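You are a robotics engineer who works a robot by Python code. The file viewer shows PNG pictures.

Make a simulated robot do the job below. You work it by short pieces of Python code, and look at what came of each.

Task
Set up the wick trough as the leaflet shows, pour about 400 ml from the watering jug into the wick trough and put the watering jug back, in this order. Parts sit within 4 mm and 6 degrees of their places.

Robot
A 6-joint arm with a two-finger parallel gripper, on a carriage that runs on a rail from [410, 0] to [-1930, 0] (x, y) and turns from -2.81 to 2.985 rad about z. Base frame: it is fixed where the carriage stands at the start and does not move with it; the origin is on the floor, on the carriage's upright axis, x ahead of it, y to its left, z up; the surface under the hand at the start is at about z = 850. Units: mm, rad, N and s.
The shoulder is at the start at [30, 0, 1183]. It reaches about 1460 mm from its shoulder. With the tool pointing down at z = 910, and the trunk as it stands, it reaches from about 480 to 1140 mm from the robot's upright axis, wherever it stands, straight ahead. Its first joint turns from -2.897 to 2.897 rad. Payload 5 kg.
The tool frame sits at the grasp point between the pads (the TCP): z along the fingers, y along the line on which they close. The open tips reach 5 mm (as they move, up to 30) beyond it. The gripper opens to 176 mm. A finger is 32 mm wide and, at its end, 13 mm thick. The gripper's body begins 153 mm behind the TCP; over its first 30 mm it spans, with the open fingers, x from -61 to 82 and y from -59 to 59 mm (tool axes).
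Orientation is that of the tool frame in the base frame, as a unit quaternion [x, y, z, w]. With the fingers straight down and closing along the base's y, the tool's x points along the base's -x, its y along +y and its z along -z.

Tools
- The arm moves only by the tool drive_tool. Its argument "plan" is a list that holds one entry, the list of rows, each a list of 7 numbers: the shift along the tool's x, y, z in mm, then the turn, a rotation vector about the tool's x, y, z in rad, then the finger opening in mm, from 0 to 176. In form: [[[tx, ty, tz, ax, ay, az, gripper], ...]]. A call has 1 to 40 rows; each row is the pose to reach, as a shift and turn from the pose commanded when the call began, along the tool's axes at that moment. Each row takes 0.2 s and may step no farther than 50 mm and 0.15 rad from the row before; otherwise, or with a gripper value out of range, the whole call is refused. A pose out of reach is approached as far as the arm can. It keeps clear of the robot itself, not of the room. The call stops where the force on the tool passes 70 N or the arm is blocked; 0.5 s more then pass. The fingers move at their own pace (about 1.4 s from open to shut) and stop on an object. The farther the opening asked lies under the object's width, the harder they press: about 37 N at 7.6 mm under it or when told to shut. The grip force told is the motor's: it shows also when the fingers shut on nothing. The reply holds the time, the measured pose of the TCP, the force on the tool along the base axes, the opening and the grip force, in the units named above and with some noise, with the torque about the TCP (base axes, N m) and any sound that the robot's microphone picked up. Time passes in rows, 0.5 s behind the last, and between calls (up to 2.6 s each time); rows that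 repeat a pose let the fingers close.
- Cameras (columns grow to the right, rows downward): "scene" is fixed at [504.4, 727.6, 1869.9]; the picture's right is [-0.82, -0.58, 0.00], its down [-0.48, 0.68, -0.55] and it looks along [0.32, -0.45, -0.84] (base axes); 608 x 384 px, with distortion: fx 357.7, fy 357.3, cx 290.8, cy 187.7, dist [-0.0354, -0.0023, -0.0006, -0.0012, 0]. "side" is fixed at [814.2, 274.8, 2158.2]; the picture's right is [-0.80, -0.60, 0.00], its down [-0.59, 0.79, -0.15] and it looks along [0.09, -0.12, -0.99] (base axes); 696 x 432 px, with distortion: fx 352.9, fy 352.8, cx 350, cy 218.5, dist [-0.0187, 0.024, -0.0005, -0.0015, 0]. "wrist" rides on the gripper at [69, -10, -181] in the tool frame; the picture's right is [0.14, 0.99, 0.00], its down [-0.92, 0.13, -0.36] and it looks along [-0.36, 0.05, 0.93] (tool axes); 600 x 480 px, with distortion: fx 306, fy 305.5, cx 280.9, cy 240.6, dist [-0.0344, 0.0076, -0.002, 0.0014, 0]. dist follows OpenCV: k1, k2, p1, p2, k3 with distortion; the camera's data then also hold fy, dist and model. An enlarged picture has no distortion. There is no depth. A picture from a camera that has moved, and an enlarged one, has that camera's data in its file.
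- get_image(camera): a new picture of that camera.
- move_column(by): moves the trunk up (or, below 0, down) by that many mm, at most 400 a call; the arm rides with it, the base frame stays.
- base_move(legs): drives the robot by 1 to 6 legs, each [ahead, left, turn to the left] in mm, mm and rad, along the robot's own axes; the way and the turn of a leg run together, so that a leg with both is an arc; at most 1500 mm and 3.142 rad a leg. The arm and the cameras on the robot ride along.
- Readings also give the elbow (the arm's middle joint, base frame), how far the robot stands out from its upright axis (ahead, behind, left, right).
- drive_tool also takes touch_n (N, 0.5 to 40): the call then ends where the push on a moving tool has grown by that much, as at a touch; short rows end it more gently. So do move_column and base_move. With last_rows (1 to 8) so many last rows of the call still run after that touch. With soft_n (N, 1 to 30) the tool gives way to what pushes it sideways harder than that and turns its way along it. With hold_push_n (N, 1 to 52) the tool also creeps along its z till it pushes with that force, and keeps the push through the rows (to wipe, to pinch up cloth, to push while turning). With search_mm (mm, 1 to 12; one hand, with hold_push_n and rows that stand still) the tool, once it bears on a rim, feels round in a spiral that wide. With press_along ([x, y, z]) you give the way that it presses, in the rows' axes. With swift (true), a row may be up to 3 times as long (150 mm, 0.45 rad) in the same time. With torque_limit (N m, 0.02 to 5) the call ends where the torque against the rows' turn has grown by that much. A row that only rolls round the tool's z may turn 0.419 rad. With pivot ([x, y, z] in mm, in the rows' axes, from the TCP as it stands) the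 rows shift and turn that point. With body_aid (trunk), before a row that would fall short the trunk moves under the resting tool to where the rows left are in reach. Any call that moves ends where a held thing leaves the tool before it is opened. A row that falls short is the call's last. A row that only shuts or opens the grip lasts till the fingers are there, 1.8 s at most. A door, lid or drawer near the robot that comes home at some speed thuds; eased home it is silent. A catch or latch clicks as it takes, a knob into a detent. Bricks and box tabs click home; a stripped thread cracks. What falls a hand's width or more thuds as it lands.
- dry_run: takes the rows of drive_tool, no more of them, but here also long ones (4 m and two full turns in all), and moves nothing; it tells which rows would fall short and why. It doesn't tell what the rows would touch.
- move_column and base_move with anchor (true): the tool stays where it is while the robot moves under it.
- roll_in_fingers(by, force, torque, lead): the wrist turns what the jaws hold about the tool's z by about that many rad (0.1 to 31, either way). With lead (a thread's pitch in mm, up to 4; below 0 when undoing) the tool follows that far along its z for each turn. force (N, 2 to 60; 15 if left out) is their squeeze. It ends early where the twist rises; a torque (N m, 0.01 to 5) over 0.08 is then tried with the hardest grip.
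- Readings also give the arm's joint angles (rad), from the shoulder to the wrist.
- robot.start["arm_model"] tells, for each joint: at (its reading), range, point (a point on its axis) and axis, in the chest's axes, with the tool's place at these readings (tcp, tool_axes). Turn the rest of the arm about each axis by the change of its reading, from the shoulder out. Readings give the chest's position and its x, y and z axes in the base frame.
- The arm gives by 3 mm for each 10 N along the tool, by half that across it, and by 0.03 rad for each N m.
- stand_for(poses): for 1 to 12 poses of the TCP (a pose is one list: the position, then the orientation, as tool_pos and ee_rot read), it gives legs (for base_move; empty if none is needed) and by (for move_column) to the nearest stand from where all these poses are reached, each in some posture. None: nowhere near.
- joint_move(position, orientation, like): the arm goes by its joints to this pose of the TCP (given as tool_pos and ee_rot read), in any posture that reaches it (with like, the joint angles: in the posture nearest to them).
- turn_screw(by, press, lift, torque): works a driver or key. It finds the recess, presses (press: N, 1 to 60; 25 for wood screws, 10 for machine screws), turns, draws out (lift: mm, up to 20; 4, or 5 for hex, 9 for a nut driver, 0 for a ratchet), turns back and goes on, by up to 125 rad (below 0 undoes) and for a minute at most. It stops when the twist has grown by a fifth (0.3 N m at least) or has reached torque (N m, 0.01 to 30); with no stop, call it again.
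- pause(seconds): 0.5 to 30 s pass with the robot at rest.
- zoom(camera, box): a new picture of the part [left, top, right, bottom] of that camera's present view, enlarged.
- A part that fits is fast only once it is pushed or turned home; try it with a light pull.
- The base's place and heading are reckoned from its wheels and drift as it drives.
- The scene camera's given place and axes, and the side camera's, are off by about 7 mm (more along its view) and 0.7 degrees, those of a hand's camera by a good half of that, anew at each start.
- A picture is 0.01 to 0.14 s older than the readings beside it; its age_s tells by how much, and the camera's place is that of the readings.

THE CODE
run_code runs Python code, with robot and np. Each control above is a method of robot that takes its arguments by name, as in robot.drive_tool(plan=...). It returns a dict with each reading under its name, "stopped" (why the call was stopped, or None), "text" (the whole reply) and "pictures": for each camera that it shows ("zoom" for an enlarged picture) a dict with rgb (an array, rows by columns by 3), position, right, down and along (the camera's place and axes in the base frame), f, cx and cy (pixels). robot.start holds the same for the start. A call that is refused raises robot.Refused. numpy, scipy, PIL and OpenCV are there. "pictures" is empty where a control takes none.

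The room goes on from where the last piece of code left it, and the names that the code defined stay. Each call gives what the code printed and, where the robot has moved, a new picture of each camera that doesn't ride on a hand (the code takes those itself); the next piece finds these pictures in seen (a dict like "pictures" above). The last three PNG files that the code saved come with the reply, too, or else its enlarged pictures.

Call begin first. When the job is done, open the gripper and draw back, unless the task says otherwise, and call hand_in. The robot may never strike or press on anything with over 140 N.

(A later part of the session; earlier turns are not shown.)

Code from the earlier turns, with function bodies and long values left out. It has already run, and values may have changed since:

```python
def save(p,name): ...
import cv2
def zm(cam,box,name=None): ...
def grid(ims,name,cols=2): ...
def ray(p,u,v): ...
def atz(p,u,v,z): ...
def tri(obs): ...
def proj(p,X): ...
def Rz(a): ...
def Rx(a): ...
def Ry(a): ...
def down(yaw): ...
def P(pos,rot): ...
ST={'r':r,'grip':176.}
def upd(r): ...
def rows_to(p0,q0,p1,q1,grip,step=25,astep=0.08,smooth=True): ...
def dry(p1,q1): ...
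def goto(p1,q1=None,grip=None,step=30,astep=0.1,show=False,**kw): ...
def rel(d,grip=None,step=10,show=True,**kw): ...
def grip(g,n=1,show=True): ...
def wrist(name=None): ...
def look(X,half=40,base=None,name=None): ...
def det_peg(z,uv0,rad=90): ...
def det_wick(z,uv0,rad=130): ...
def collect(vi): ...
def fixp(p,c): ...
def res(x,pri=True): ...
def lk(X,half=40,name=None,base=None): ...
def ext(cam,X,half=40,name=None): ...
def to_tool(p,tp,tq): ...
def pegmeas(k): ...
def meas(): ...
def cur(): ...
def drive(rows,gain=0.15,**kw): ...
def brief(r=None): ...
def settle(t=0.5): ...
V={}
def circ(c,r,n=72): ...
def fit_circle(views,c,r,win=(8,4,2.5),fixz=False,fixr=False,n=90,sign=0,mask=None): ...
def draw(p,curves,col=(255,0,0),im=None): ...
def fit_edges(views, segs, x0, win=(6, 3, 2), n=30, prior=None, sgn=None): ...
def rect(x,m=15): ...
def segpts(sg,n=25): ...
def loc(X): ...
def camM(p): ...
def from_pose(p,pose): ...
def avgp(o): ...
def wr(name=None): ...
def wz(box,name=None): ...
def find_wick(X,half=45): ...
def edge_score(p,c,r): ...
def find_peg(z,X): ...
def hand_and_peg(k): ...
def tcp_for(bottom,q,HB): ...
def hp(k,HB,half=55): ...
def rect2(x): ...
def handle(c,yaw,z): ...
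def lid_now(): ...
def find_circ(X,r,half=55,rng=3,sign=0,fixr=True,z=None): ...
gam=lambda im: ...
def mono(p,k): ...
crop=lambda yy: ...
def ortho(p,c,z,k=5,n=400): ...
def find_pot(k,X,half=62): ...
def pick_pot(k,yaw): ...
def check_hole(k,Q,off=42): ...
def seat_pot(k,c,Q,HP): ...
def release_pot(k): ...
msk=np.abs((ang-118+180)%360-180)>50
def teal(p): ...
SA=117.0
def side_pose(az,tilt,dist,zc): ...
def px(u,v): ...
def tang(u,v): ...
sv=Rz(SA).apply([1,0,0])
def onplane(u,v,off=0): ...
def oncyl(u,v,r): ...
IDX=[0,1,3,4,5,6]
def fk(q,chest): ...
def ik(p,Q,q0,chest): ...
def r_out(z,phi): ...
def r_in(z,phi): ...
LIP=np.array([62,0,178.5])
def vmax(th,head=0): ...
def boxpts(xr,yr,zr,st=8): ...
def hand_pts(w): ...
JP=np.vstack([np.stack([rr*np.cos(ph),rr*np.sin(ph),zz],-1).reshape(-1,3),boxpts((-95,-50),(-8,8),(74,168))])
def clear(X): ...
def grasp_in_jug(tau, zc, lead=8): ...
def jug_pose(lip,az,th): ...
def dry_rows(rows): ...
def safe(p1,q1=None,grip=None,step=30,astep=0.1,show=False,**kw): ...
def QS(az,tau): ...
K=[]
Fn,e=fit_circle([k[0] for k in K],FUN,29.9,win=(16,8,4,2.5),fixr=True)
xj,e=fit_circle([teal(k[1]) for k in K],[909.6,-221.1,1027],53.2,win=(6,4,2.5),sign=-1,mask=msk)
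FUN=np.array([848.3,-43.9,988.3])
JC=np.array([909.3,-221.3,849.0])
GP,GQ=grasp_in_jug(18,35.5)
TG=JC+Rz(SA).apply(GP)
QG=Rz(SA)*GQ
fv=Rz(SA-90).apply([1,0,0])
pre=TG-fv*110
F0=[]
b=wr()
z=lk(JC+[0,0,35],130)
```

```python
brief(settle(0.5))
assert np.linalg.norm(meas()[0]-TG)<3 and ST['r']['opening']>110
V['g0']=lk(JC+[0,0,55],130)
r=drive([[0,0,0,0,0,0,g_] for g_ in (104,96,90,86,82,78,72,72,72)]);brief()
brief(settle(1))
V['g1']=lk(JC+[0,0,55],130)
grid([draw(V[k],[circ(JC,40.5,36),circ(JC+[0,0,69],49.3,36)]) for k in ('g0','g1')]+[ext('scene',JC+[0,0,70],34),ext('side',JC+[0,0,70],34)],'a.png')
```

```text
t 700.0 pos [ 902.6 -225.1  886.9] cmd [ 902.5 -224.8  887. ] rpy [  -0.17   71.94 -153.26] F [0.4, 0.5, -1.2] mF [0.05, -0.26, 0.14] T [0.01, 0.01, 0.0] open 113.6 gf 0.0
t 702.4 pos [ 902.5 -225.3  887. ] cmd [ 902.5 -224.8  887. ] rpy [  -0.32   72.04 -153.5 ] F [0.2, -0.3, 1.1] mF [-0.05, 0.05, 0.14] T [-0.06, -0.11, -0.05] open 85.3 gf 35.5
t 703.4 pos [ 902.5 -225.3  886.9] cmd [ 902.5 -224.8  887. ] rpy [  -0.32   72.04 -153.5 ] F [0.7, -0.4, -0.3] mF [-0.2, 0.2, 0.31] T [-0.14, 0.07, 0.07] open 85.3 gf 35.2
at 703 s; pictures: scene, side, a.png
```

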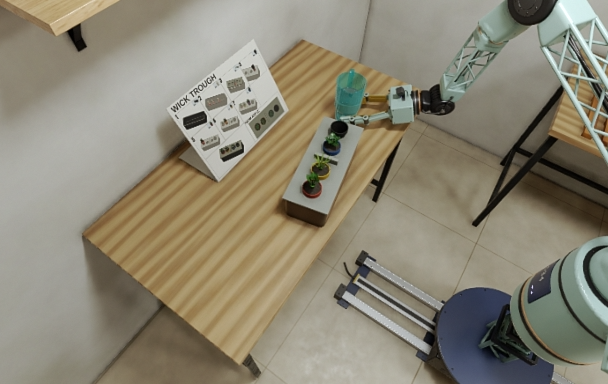

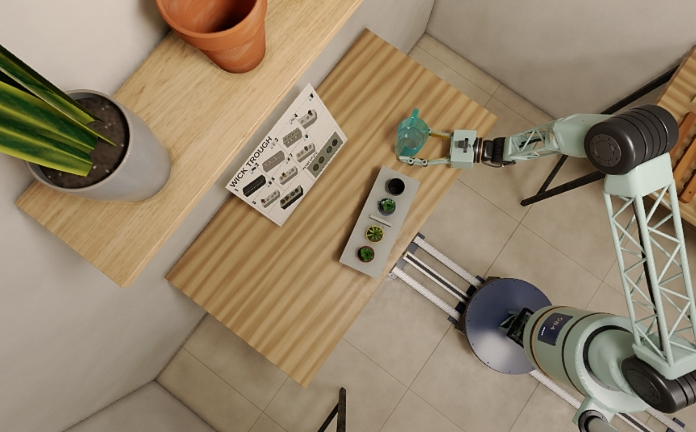

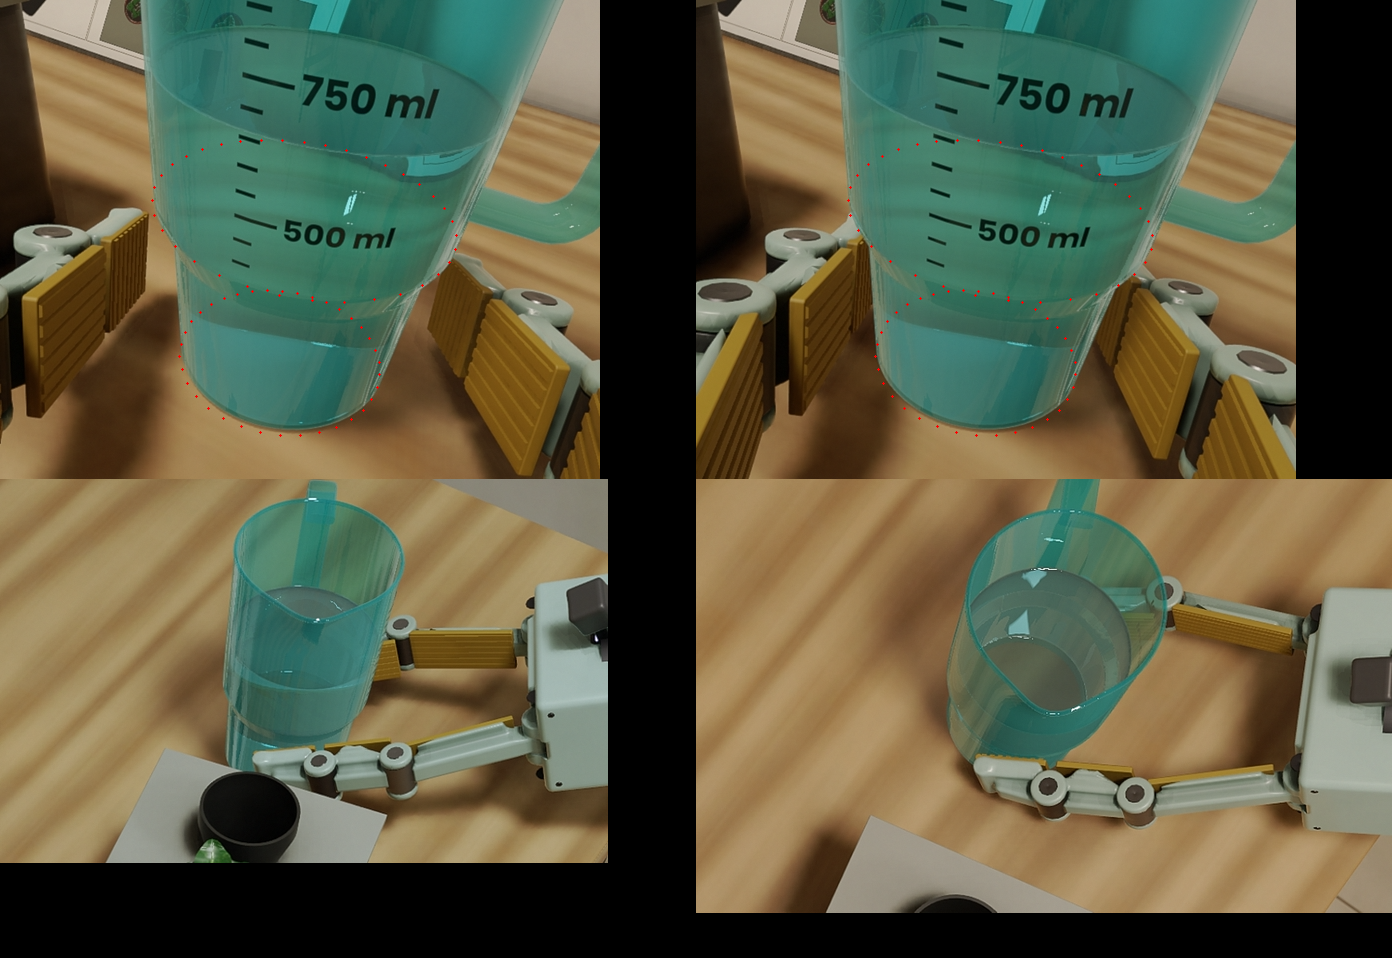

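```python
BOX=[190,40,390,200]
def jugpic(): return zm('wrist',BOX)['rgb']
REF=jugpic()
def slip(im,show=True):
    a=cv2.cvtColor(REF,cv2.COLOR_RGB2GRAY);b=cv2.cvtColor(im,cv2.COLOR_RGB2GRAY)
    f=lambda g:cv2.morphologyEx(cv2.GaussianBlur(g,(0,0),0.8),cv2.MORPH_BLACKHAT,np.ones((11,11),np.uint8)).astype(np.float32)
    a,b=f(a),f(b);out=[]
    for (x0,y0,x1,y1) in TPL:
        t=a[y0:y1,x0:x1];m=cv2.matchTemplate(b,t,cv2.TM_CCOEFF_NORMED);_,v,_,l=cv2.minMaxLoc(m)
        out.append((l[0]-x0,l[1]-y0,round(v,2)))
    return out
safe(TG+[0,0,6],QG,step=1.5)
safe(TG+[0,0,25],QG,step=3);settle(2)
W0=[settle(10)['mean force'] for i in range(3)];print(W0);brief()
im=jugpic()
grid([REF,im,ext('scene',JC+[0,0,100],36),ext('side',JC+[0,0,100],36)],'a.png')
```

```text
[[0.03, 0.04, -7.26], [0.06, 0.0, -7.27], [0.03, -0.02, -7.27]]
t 739.1 pos [ 902.7 -225.6  913.6] cmd [ 902.5 -224.8  912. ] rpy [  -0.29   71.78 -153.37] F [-0.1, -0.4, -7.2] mF [0.03, -0.02, -7.27] T [-0.04, 0.04, -0.01] open 85.3 gf 34.8
at 739 s; pictures: scene, side, a.png
```

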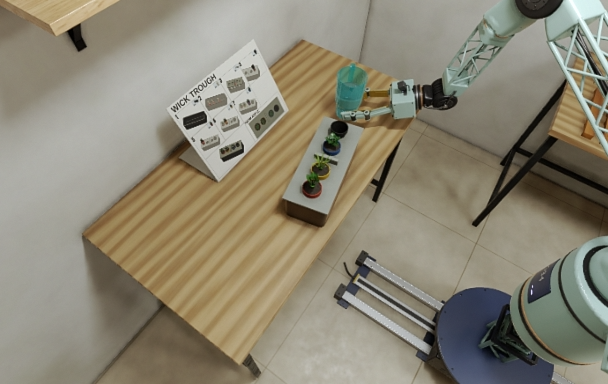

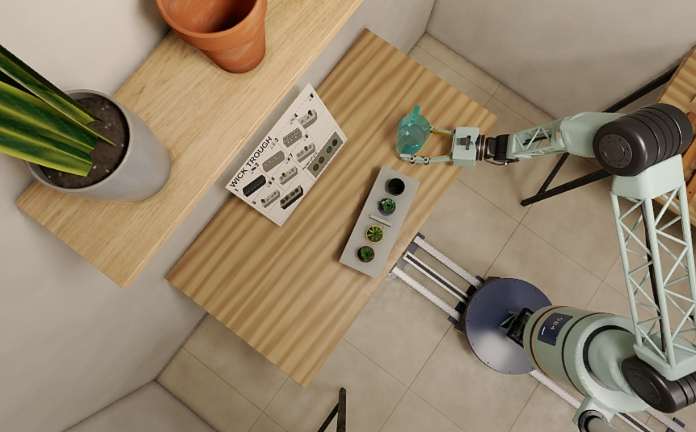

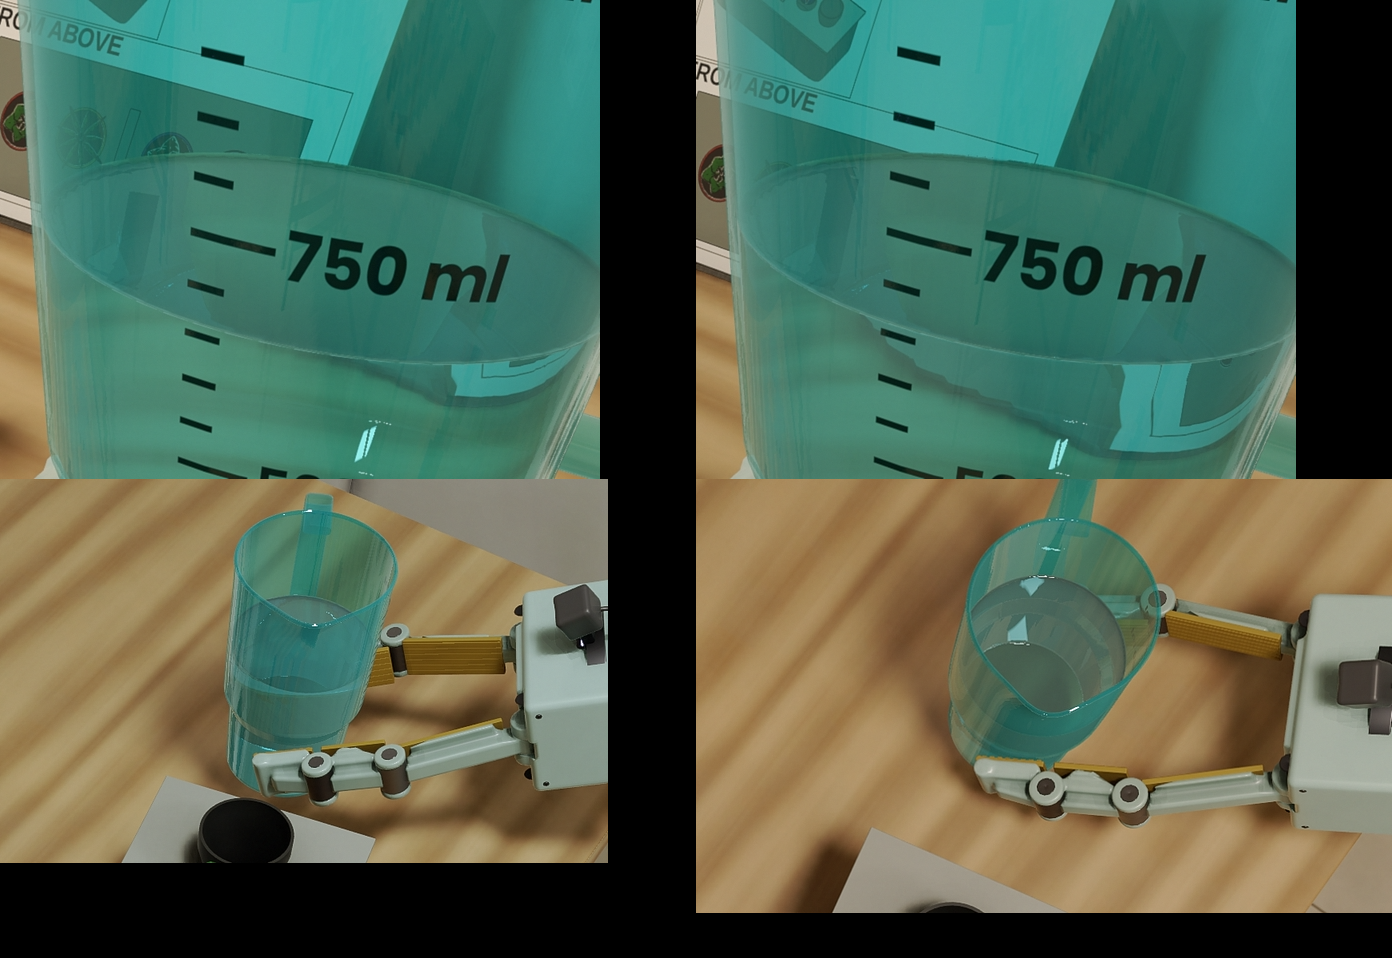

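```python
TPL=[(285,228,512,308)]
PAZ=119.0
def lip_at(th):
    h=np.interp(th,[40,46,56,66],[24,19,15,13]);return FUN+[0,0,h]-Rz(PAZ).apply([10,0,0])
LIP0=JC+Rz(SA).apply(LIP)+[0,0,25]
def jug_state(th):
    if th>=40: return jug_pose(lip_at(th),PAZ,th)
    t=th/40.
    lip=LIP0*(1-t)+lip_at(40)*t+[0,0,12*np.sin(np.pi*t)]
    return jug_pose(lip,SA+(PAZ-SA)*t,th)
def tool_state(th):
    jp,jq=jug_state(th);return jp+jq.apply(GP),jq*GQ
q=ST['r']['joint angles'];chest=np.array(ST['r']['chest position'])
for th in list(range(0,72,6))+[40,70]:
    jp,jq=jug_state(th);tp,tq=tool_state(th);q,e=ik(tp,tq,q,chest)
    print(th,tp.round(),'jug',[float(v) for v in clear(jp+jq.apply(JP)).values()],'hand',[float(v) for v in clear(tp+tq.apply(hand_pts(85))).values()],q[IDX].round(2))
def tilt_rows(ths):
    p0,q0=cur();rows=[]
    for th in ths:
        tp,tq=tool_state(th)
        rows.append([float(v) for v in list(q0.inv().apply(tp-p0))+list((q0.inv()*tq).as_rotvec())]+[72.])
    return rows
print(dry_rows(tilt_rows(np.linspace(2,70,35))))
def ease(a,b,n): return a+(b-a)*(1-np.cos(np.pi*np.arange(1,n+1)/n))/2
r=drive(tilt_rows(ease(0,24,28)),gain=0.05);TH_=24;brief(settle(1.5));print(slip(jugpic()))
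grid([wr(),ext('scene',[870,-130,980],45),ext('side',[870,-130,980],45)],'a.png')
```

```text
0 [ 903. -225.  912.] jug [75.7, 107.1, 170.5, 24.0] hand [52.1, 83.1, 156.2, 37.5] [0.52 1.06 1.85 2.07 1.14 0.22]
6 [ 905. -220.  919.] jug [67.6, 95.4, 153.1, 26.6] hand [46.8, 77.8, 150.9, 37.8] [0.51 1.05 1.87 2.12 1.13 0.09]
12 [ 908. -215.  926.] jug [59.0, 82.9, 135.5, 30.0] hand [41.5, 72.6, 145.6, 38.6] [ 0.49  1.04  1.89  2.17  1.14 -0.03]
18 [ 910. -209.  932.] jug [49.7, 69.1, 117.6, 33.1] hand [36.0, 67.4, 140.3, 39.2] [ 0.48  1.03  1.91  2.22  1.14 -0.16]
24 [ 911. -202.  937.] jug [39.4, 53.8, 99.2, 35.5] hand [30.3, 62.0, 134.7, 37.8] [ 0.46  1.02  1.93  2.27  1.16 -0.29]
30 [ 913. -194.  940.] jug [27.8, 37.4, 80.8, 37.0] hand [24.1, 56.3, 128.8, 35.1] [ 0.44  1.02  1.95  2.32  1.18 -0.42]
36 [ 913. -184.  943.] jug [15.3, 20.2, 63.0, 38.3] hand [17.4, 49.8, 122.4, 32.2] [ 0.42  1.02  1.97  2.37  1.21 -0.55]
42 [ 914. -179.  948.] jug [8.5, 8.7, 51.4, 42.4] hand [16.0, 48.3, 121.1, 32.1] [ 0.41  1.02  1.99  2.41  1.24 -0.67]
48 [ 917. -184.  959.] jug [13.7, 8.0, 51.4, 53.0] hand [25.5, 57.7, 130.6, 38.7] [ 0.41  1.02  1.99  2.44  1.26 -0.78]
54 [ 919. -188.  972.] jug [19.7, 8.5, 51.4, 66.6] hand [34.2, 66.1, 139.1, 48.4] [ 0.41  1.01  2.    2.47  1.28 -0.88]
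60 [ 921. -190.  986.] jug [26.0, 9.3, 51.4, 81.9] hand [41.9, 73.5, 145.6, 60.0] [ 0.4   1.    2.01  2.49  1.31 -0.99]
66 [ 921. -191. 1001.] jug [32.4, 10.6, 51.4, 98.3] hand [48.7, 79.9, 144.2, 73.0] [ 0.4   0.99  2.02  2.51  1.34 -1.09]
40 [ 913. -177.  945.] jug [6.9, 8.9, 51.4, 39.4] hand [12.6, 45.1, 117.8, 30.5] [ 0.41  1.02  1.99  2.41  1.23 -0.63]
70 [ 921. -190. 1011.] jug [37.2, 10.9, 51.4, 110.5] hand [52.4, 83.5, 143.3, 83.0] [ 0.4   0.98  2.03  2.52  1.36 -1.16]
every row is in reach
t 746.3 pos [ 911.1 -203.1  936.2] cmd [ 911.4 -201.9  936.6] rpy [ 56.02  60.4  -99.92] F [0.2, 0.0, -6.8] mF [-0.23, 0.06, -7.27] T [-0.13, 0.0, 0.03] open 85.3 gf 35.3
[(0, 0, 0.99)]
at 746 s; pictures: scene, side, a.png
```

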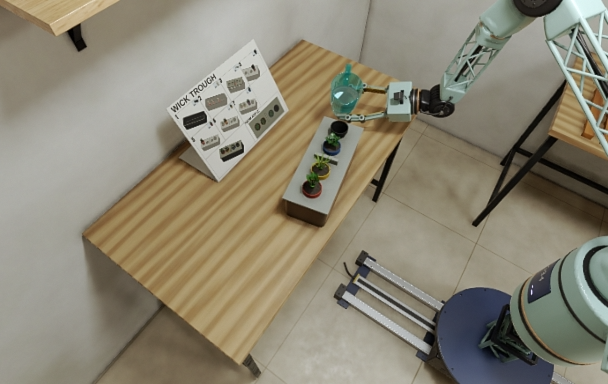

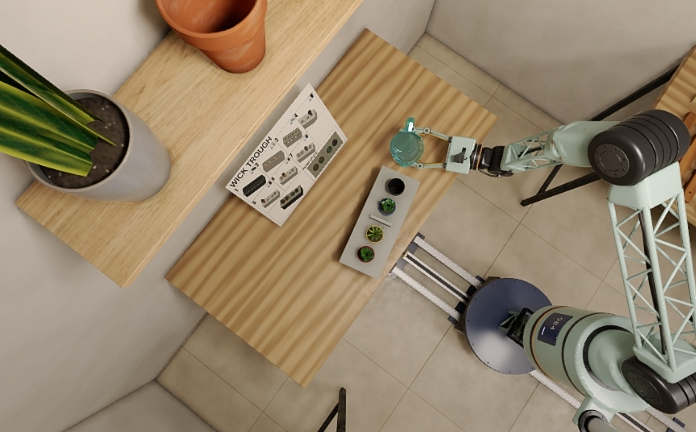

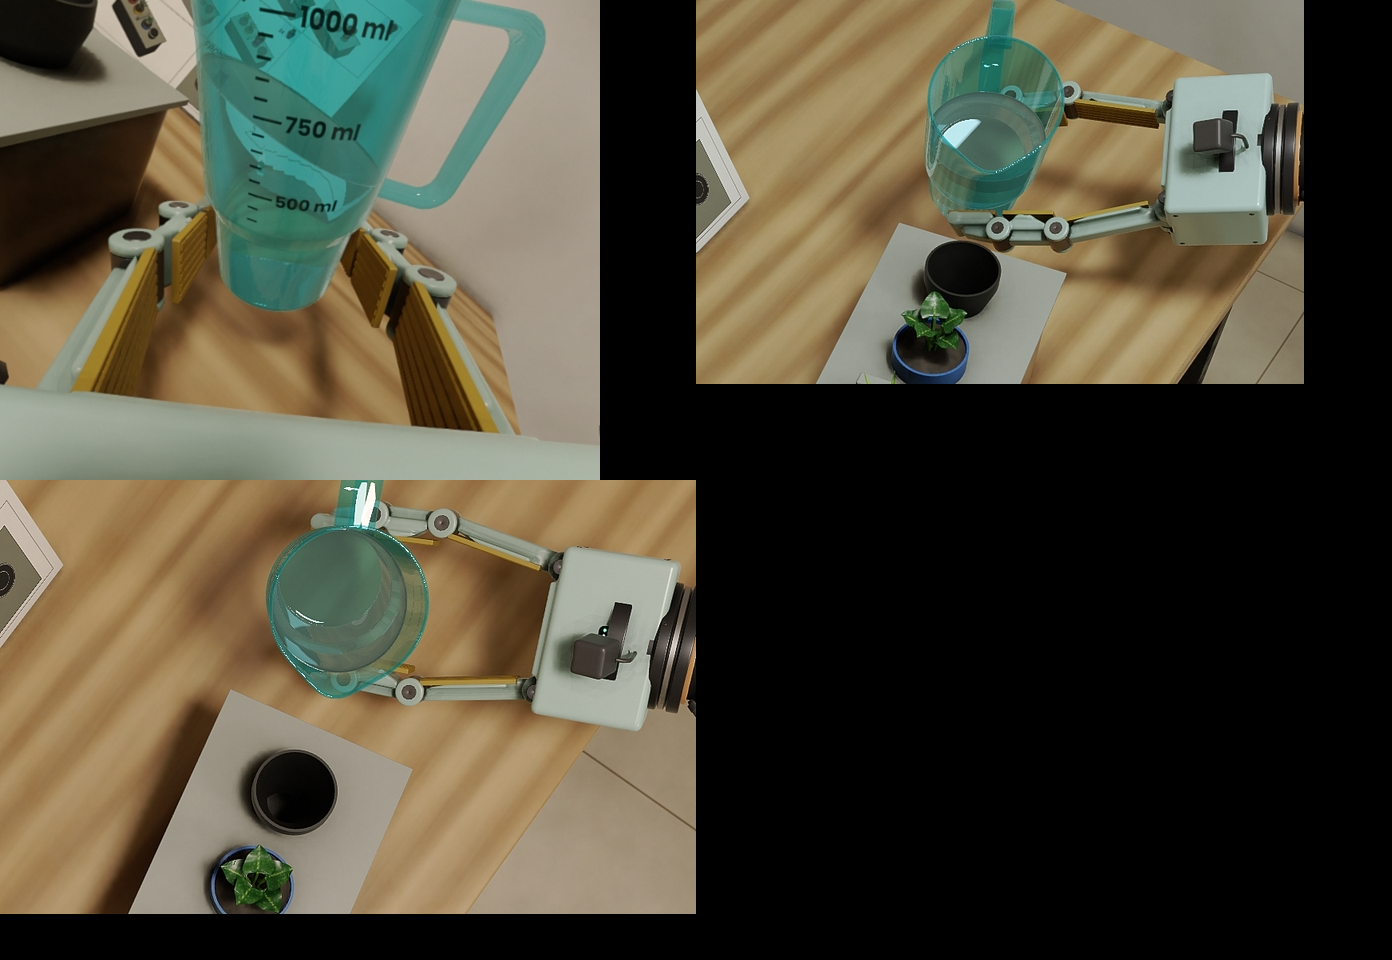

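```python
def lip_at(th):
    h=np.interp(th,[40,46,56,66],[30,22,17,14]);return FUN+[0,0,h]-Rz(PAZ).apply([10,0,0])
r=drive(tilt_rows(ease(24,41,30)),gain=0.05,touch_n=4);brief();assert not r['stopped']
TH_=41;brief(settle(2));print(slip(jugpic()))
A1=ext('scene',FUN+[8,-15,10],20);A2=ext('side',FUN+[8,-15,10],20)
grid([A1,A2,wr(),ext('side',[870,-120,980],45)],'a.png')
```

```text
t 752.5 pos [ 912.7 -176.3  952.3] cmd [ 913.9 -177.9  951.6] rpy [ 70.18  45.82 -87.48] F [-0.7, 0.0, -6.9] mF None T [-0.19, 0.01, -0.01] open 85.3 gf 35.0
t 754.5 pos [ 912.8 -176.3  952.3] cmd [ 913.9 -177.9  951.6] rpy [ 70.18  45.82 -87.48] F [1.0, -0.7, -6.9] mF [-0.09, 0.15, -7.34] T [-0.2, 0.0, 0.02] open 85.3 gf 35.0
[(0, 0, 0.98)]
at 755 s; pictures: scene, side, a.png
```

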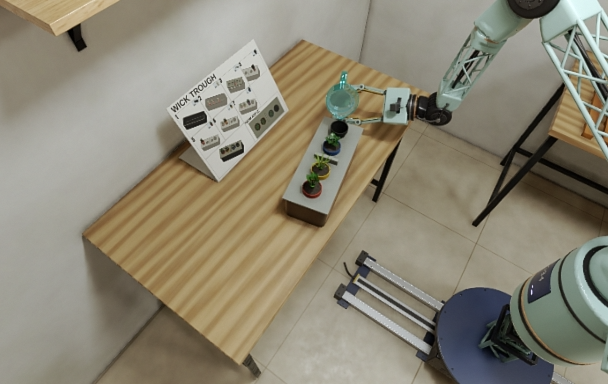

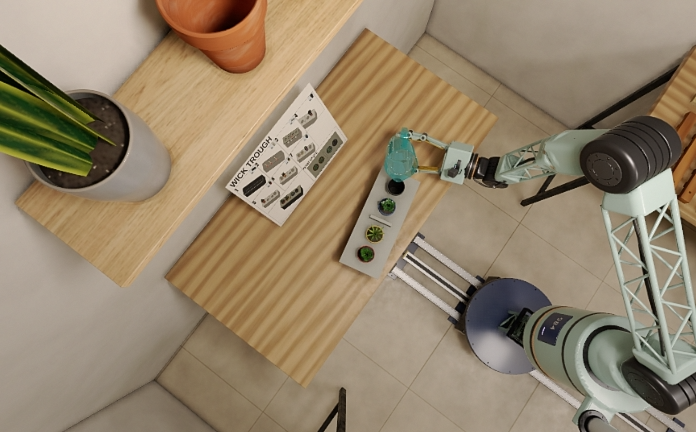

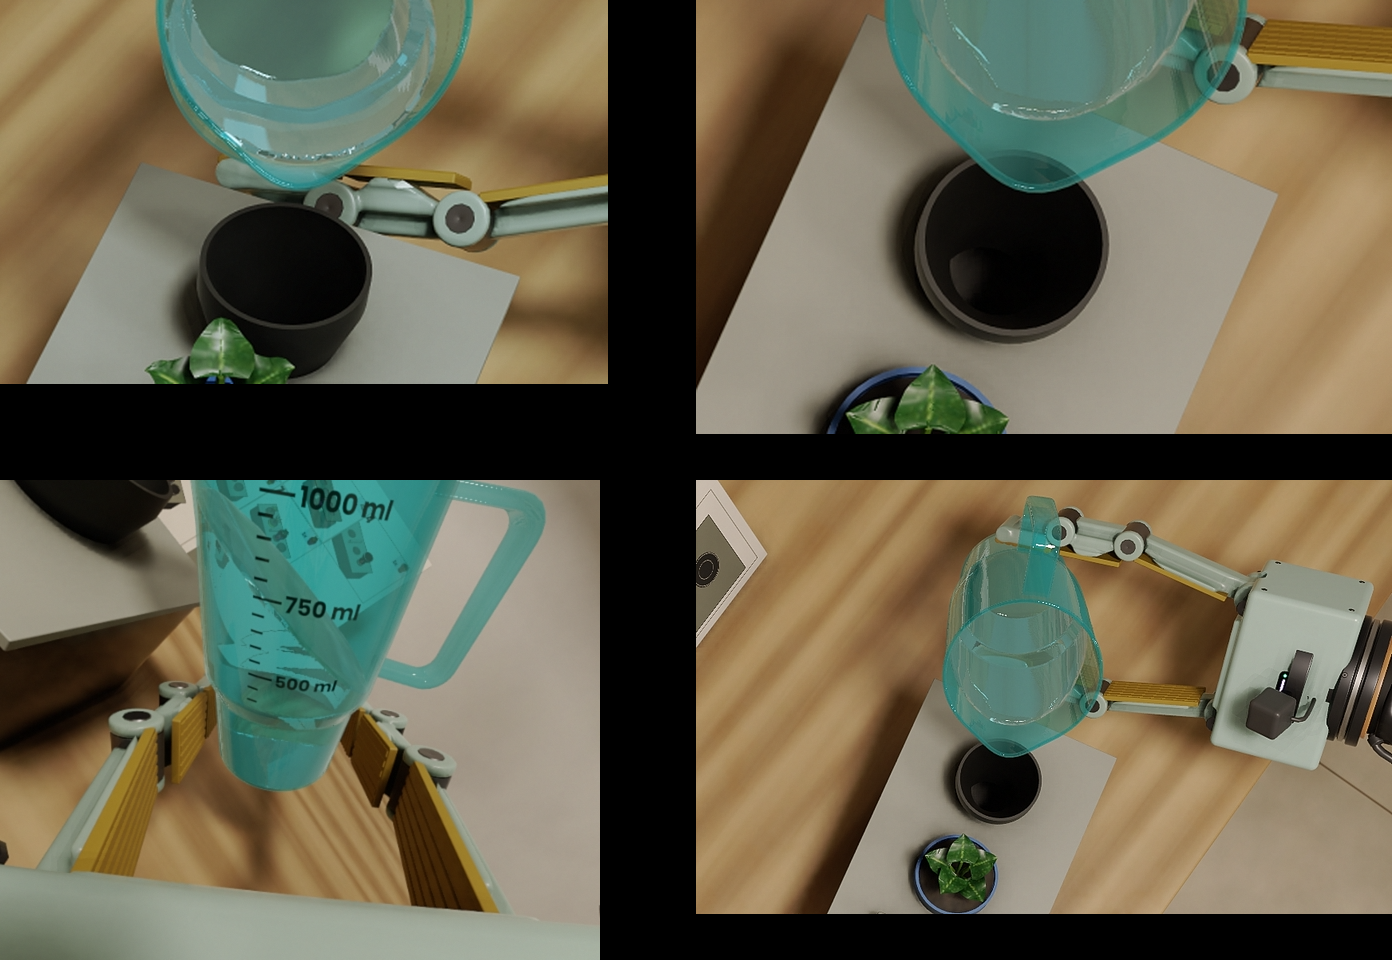

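```python
Fx,e1=tri([(A1,286,266),(A2,1014-696,243)]);Lx,e2=tri([(A1,301,190),(A2,1030-696,191)])
d=Lx-Fx;print(Fx,e1,Lx,e2,'lip-funnel',d,'along/lateral/up',Rz(-PAZ).apply(d),'planned',Rz(-PAZ).apply(lip_at(41)-FUN))
```

```text
[859.246 -58.076 959.906] [1.44, 1.44] [863.265 -67.351 988.255] [2.17, 2.17] lip-funnel [ 4.019 -9.275 28.349] along/lateral/up [-10.061   0.982  28.349] planned [-10.      0.     28.667]
at 755 s; pictures: none, as the robot has not moved
```

```python
WFULL=7.287
def poured(t=1.0):
    r=settle(t);return (WFULL-(0.02-r['mean force'][2]))/9.81*1000
def pics(): return [ext('scene',FUN+[8,-15,10],22),ext('side',FUN+[8,-15,10],22)]
ims=[]
r=drive(tilt_rows(ease(41,45,10)),gain=0.0);assert not r['stopped']
print('45',poured(1));ims+=pics()
r=drive(tilt_rows(np.linspace(45.3,50.5,18)),gain=0.0);brief();assert not r['stopped']
TH_=50.5
ims+=pics()
for i in range(3): print('50.5',poured(1))
ims+=pics()
print(slip(jugpic()));brief()
grid(ims,'a.png')
```

```text
45 -1.3251783893985627
t 761.5 pos [ 918.3 -185.6  967. ] cmd [ 918.2 -185.7  966.5] rpy [ 76.03  37.25 -83.51] F [1.8, -0.2, -7.0] mF None T [-0.16, -0.06, 0.04] open 85.3 gf 34.6
50.5 -1.3251783893985627
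50.5 18.04281345565754
50.5 16.004077471967385
[(0, 0, 0.98)]
t 764.5 pos [ 918.4 -185.6  966.9] cmd [ 918.2 -185.7  966.5] rpy [ 76.07  37.31 -83.56] F [-0.4, 0.1, -7.7] mF [0.19, -0.26, -7.11] T [-0.26, -0.08, -0.04] open 85.3 gf 34.9
at 765 s; pictures: scene, side, a.png
```

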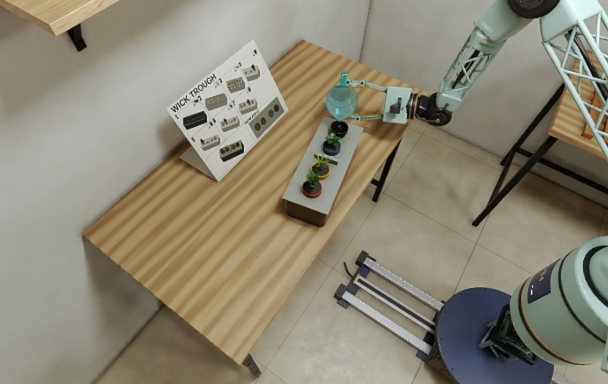

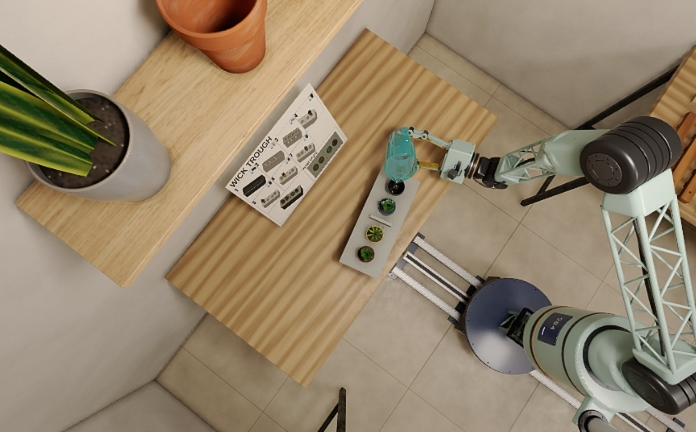

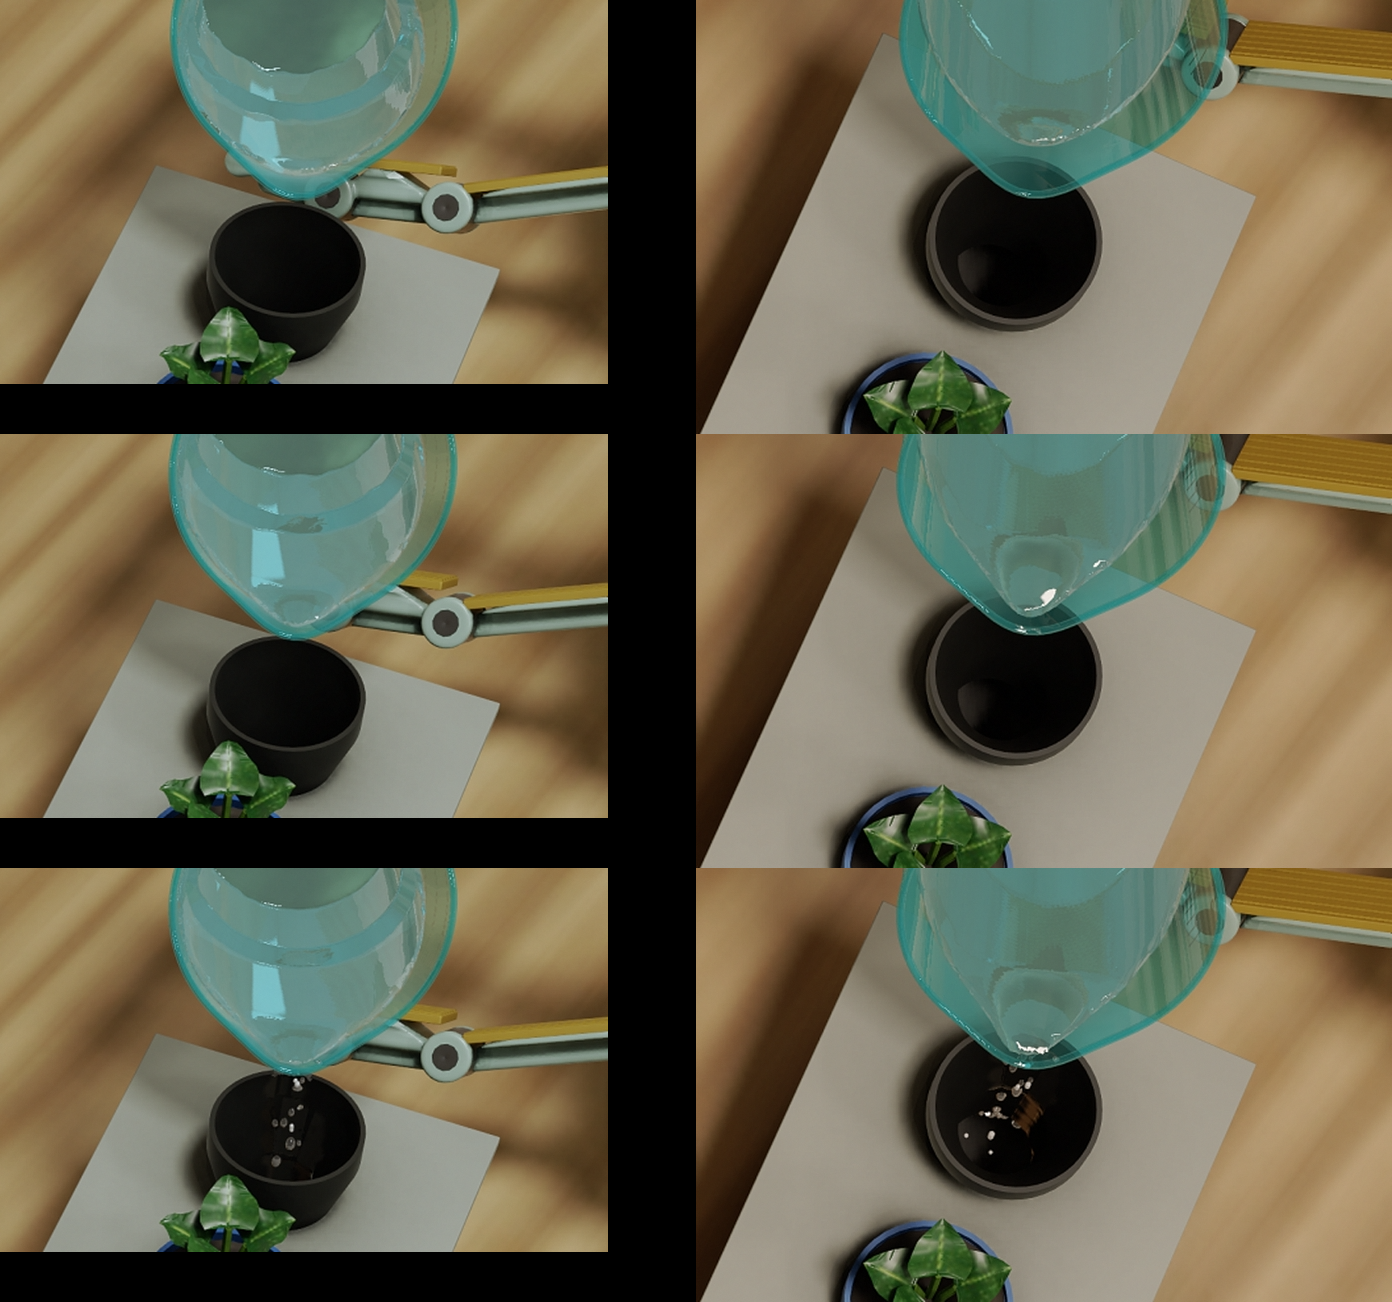

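```python
ims=[]
print('start',poured(1))
r=drive(tilt_rows(np.linspace(50.7,54.5,20)),gain=0.0);assert not r['stopped']
ims+=pics();print('54.5',poured(1))
r=drive(tilt_rows(np.linspace(54.7,58,17)),gain=0.0);assert not r['stopped']
TH_=58
ims+=pics()
for i in range(4): print('58',poured(1.5))
ims+=pics()
print(slip(jugpic()));brief();print('model',653+7-vmax(58)[0])
grid(ims,'a.png')
```

```text
start 12.94597349643228
54.5 41.48827726809378
58 101.63098878695216
58 111.82466870540269
58 117.94087665647298
58 115.90214067278292
[(0, 0, 0.98)]
t 783.4 pos [ 920.1 -188.4  983.2] cmd [ 920.2 -189.3  982.8] rpy [ 78.97  30.3  -81.89] F [-0.3, 0.3, -5.7] mF [0.02, -0.17, -6.13] T [-0.18, -0.06, -0.01] open 85.3 gf 35.4
model 202.31625000000003
at 783 s; pictures: scene, side, a.png
```

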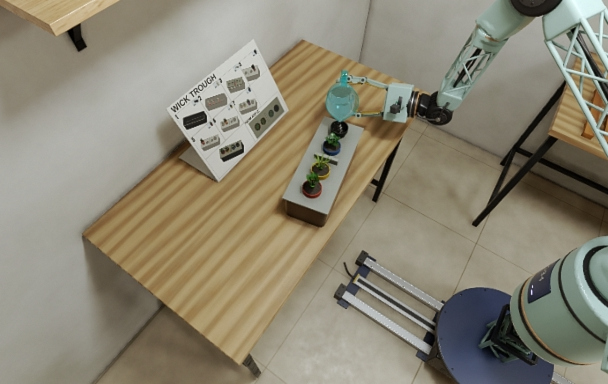

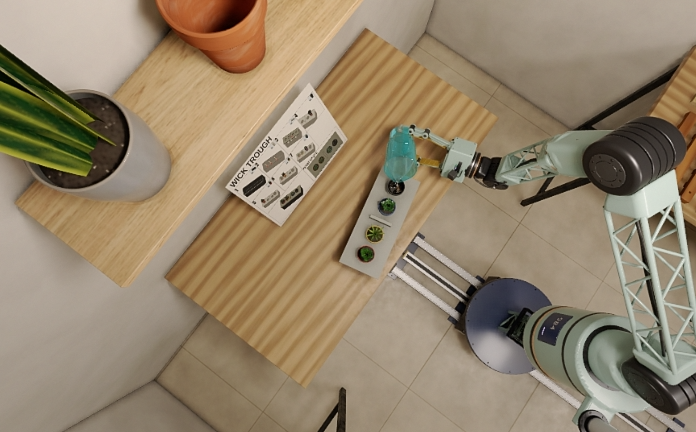

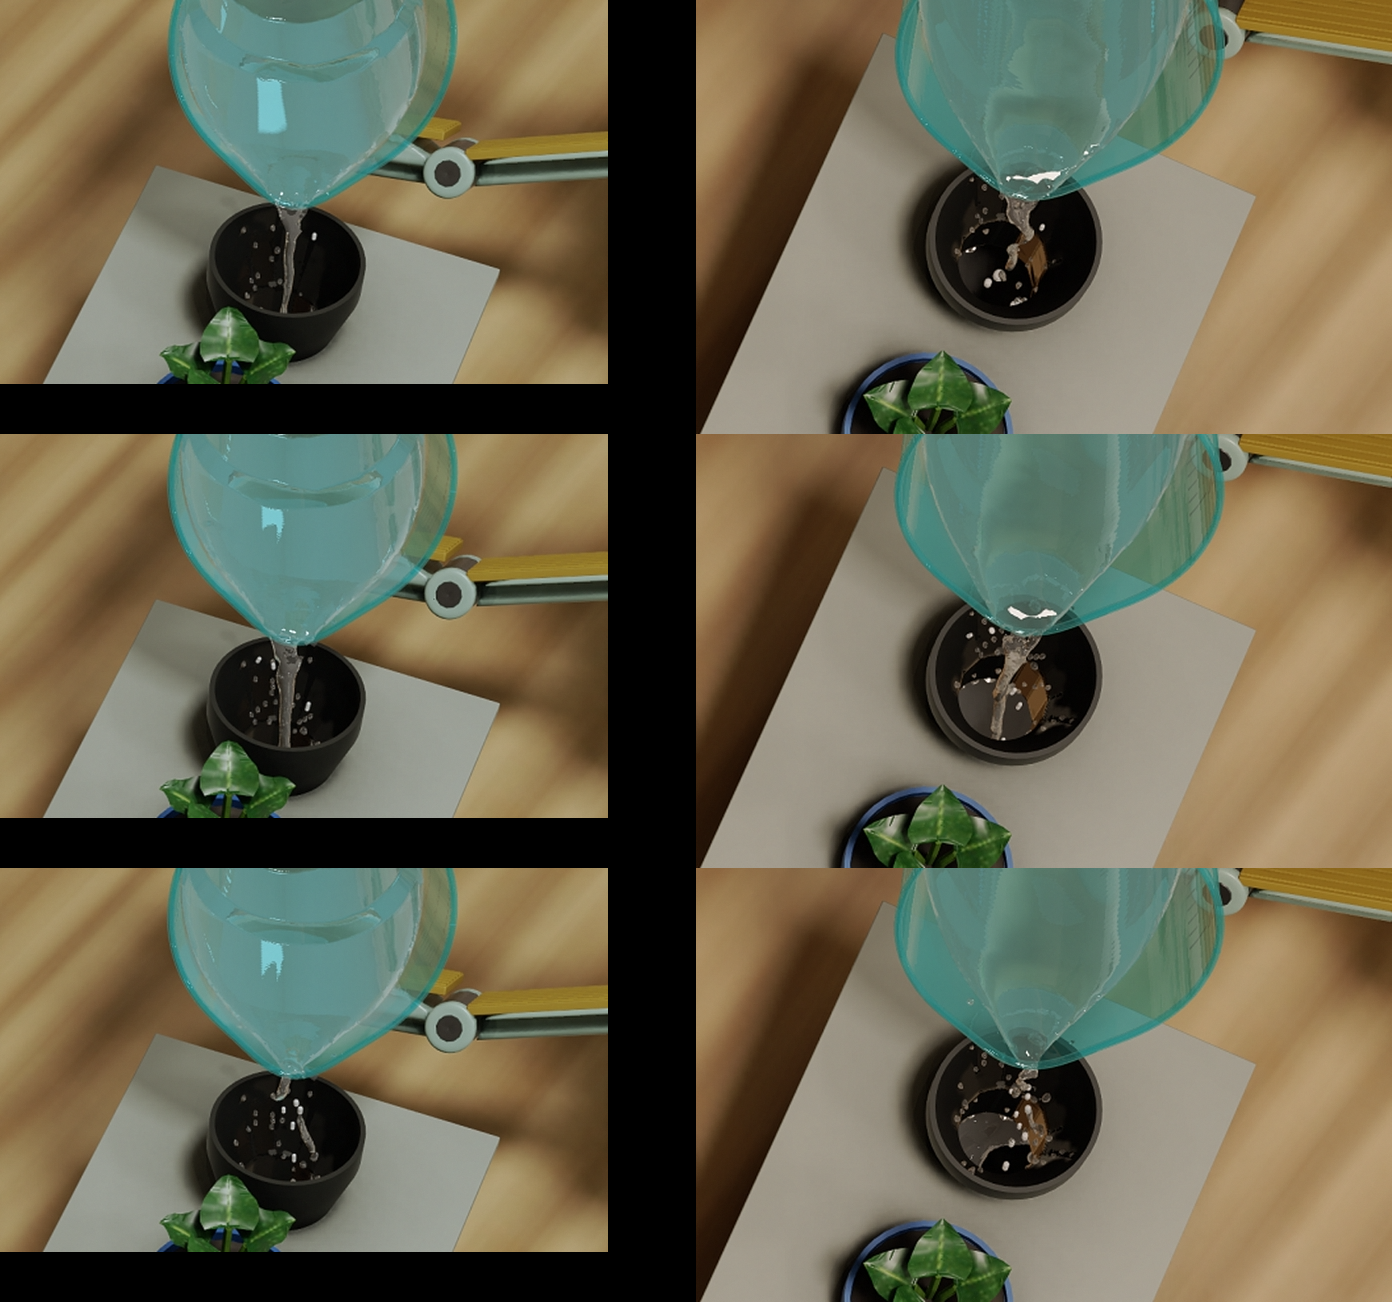

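```python
def lip_at(th):
    h=np.interp(th,[40,46,56,62,70],[30,22,17,14,12]);b=np.interp(th,[58,61],[10,7.5])
    return FUN+[0,0,h]-Rz(PAZ).apply([b,0,0])
for th in (62,66,70,73):
    jp,jq=jug_state(th);print(th,clear(jp+jq.apply(JP)))
ims=[]
r=drive(tilt_rows(np.linspace(58.2,62.5,22)),gain=0.0);assert not r['stopped']
TH_=62.5
ims+=pics()
for i in range(2): print(TH_,poured(1.5))
r=drive(tilt_rows(ease(62.5,50,8)),gain=0.0);assert not r['stopped']
TH_=50
settle(2);ims+=pics()
print('after',[round(poured(10),1) for i in range(2)]);print(slip(jugpic()))
r=drive(tilt_rows(ease(50,0,40)),gain=0.05);assert not r['stopped']
TH_=0;settle(3)
PW=np.mean([poured(10) for i in range(3)]);print('upright',PW)
V['lev1']=wz([205,130,365,258])
grid(ims+[V['lev1'],ext('side',FUN,30)],'a.png')
```

```text
62 {'trough': np.float64(27.3), 'funnel': np.float64(9.5), 'plant': np.float64(48.9), 'table': np.float64(87.5)}
66 {'trough': np.float64(31.5), 'funnel': np.float64(10.1), 'plant': np.float64(48.9), 'table': np.float64(98.3)}
70 {'trough': np.float64(35.5), 'funnel': np.float64(9.9), 'plant': np.float64(48.9), 'table': np.float64(109.5)}
73 {'trough': np.float64(39.1), 'funnel': np.float64(9.8), 'plant': np.float64(48.8), 'table': np.float64(118.7)}
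62.5 179.1029561671764
62.5 229.05198776758417
after [227.0, 217.8]
[(0, 0, 0.98)]
upright 230.07135575942917
at 859 s; pictures: scene, side, a.png
```

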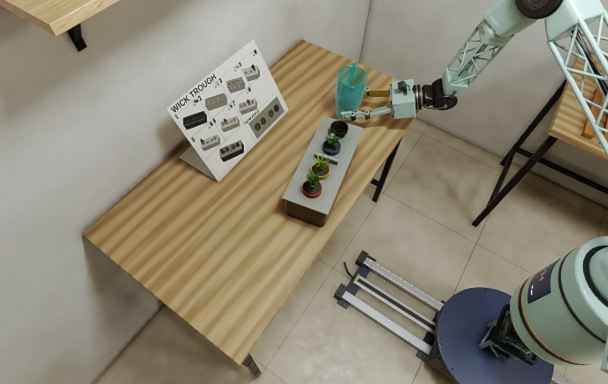

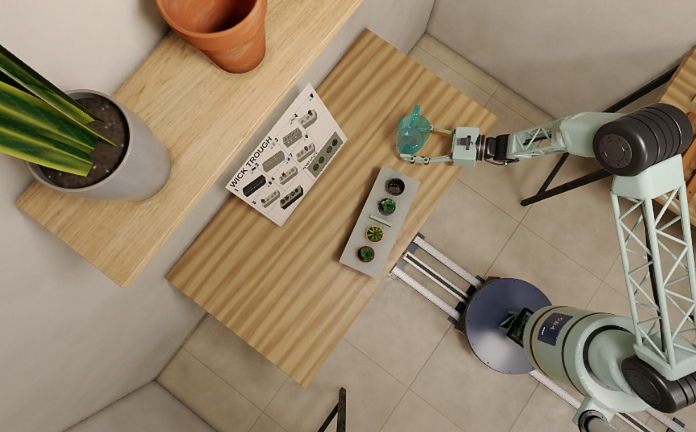

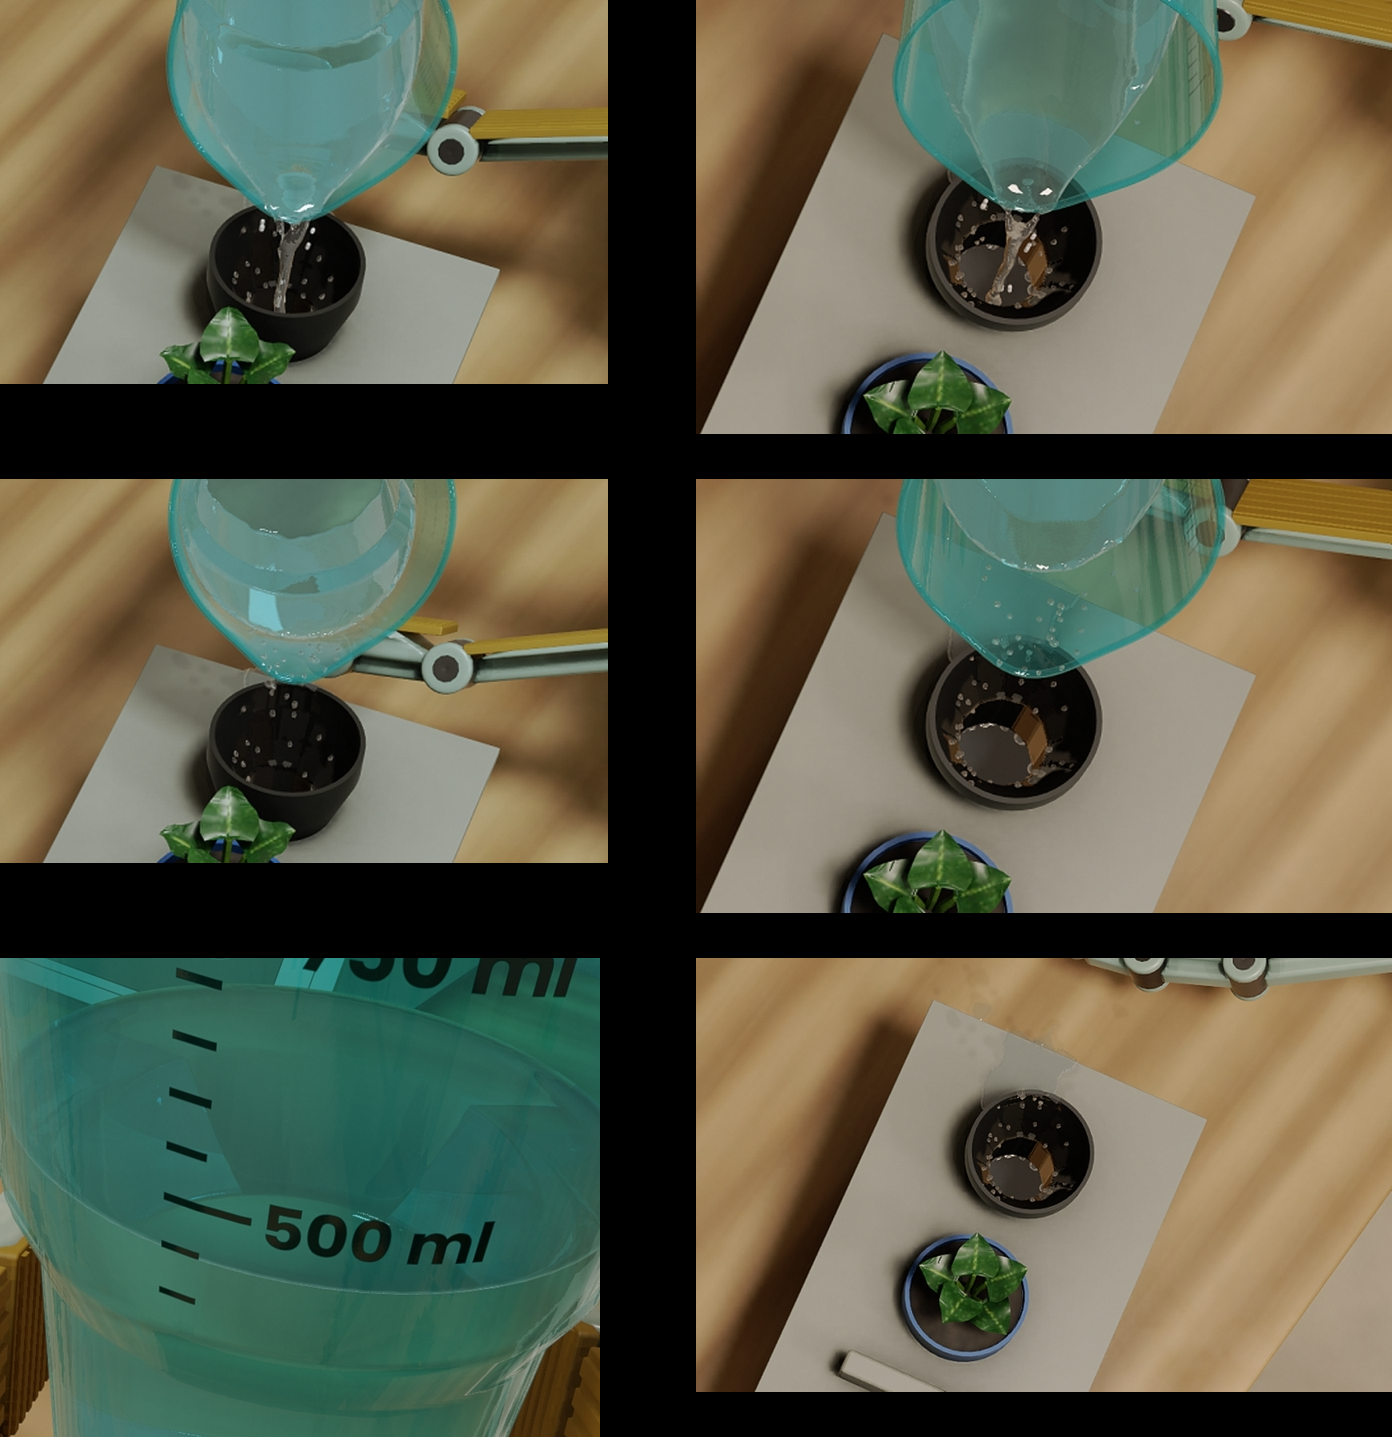

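```python
c=FUN+Rz(PAZ).apply([-55,0,-35])
a=ext('side',c,17);b=ext('scene',c,17);c2=ext('side',[885,-125,850],22);w=wr()
def cst(im,lo=2,hi=98):
    im=im.astype(np.float32);l,h=np.percentile(im,lo),np.percentile(im,hi);return np.clip((im-l)/(h-l)*255,0,255).astype(np.uint8)
w2=wz([0,0,220,176]);w3=wz([40,90,260,266])
grid([a,b,c2,w,w2,w3],'a.png')
```

```text
at 859 s; pictures: a.png
```

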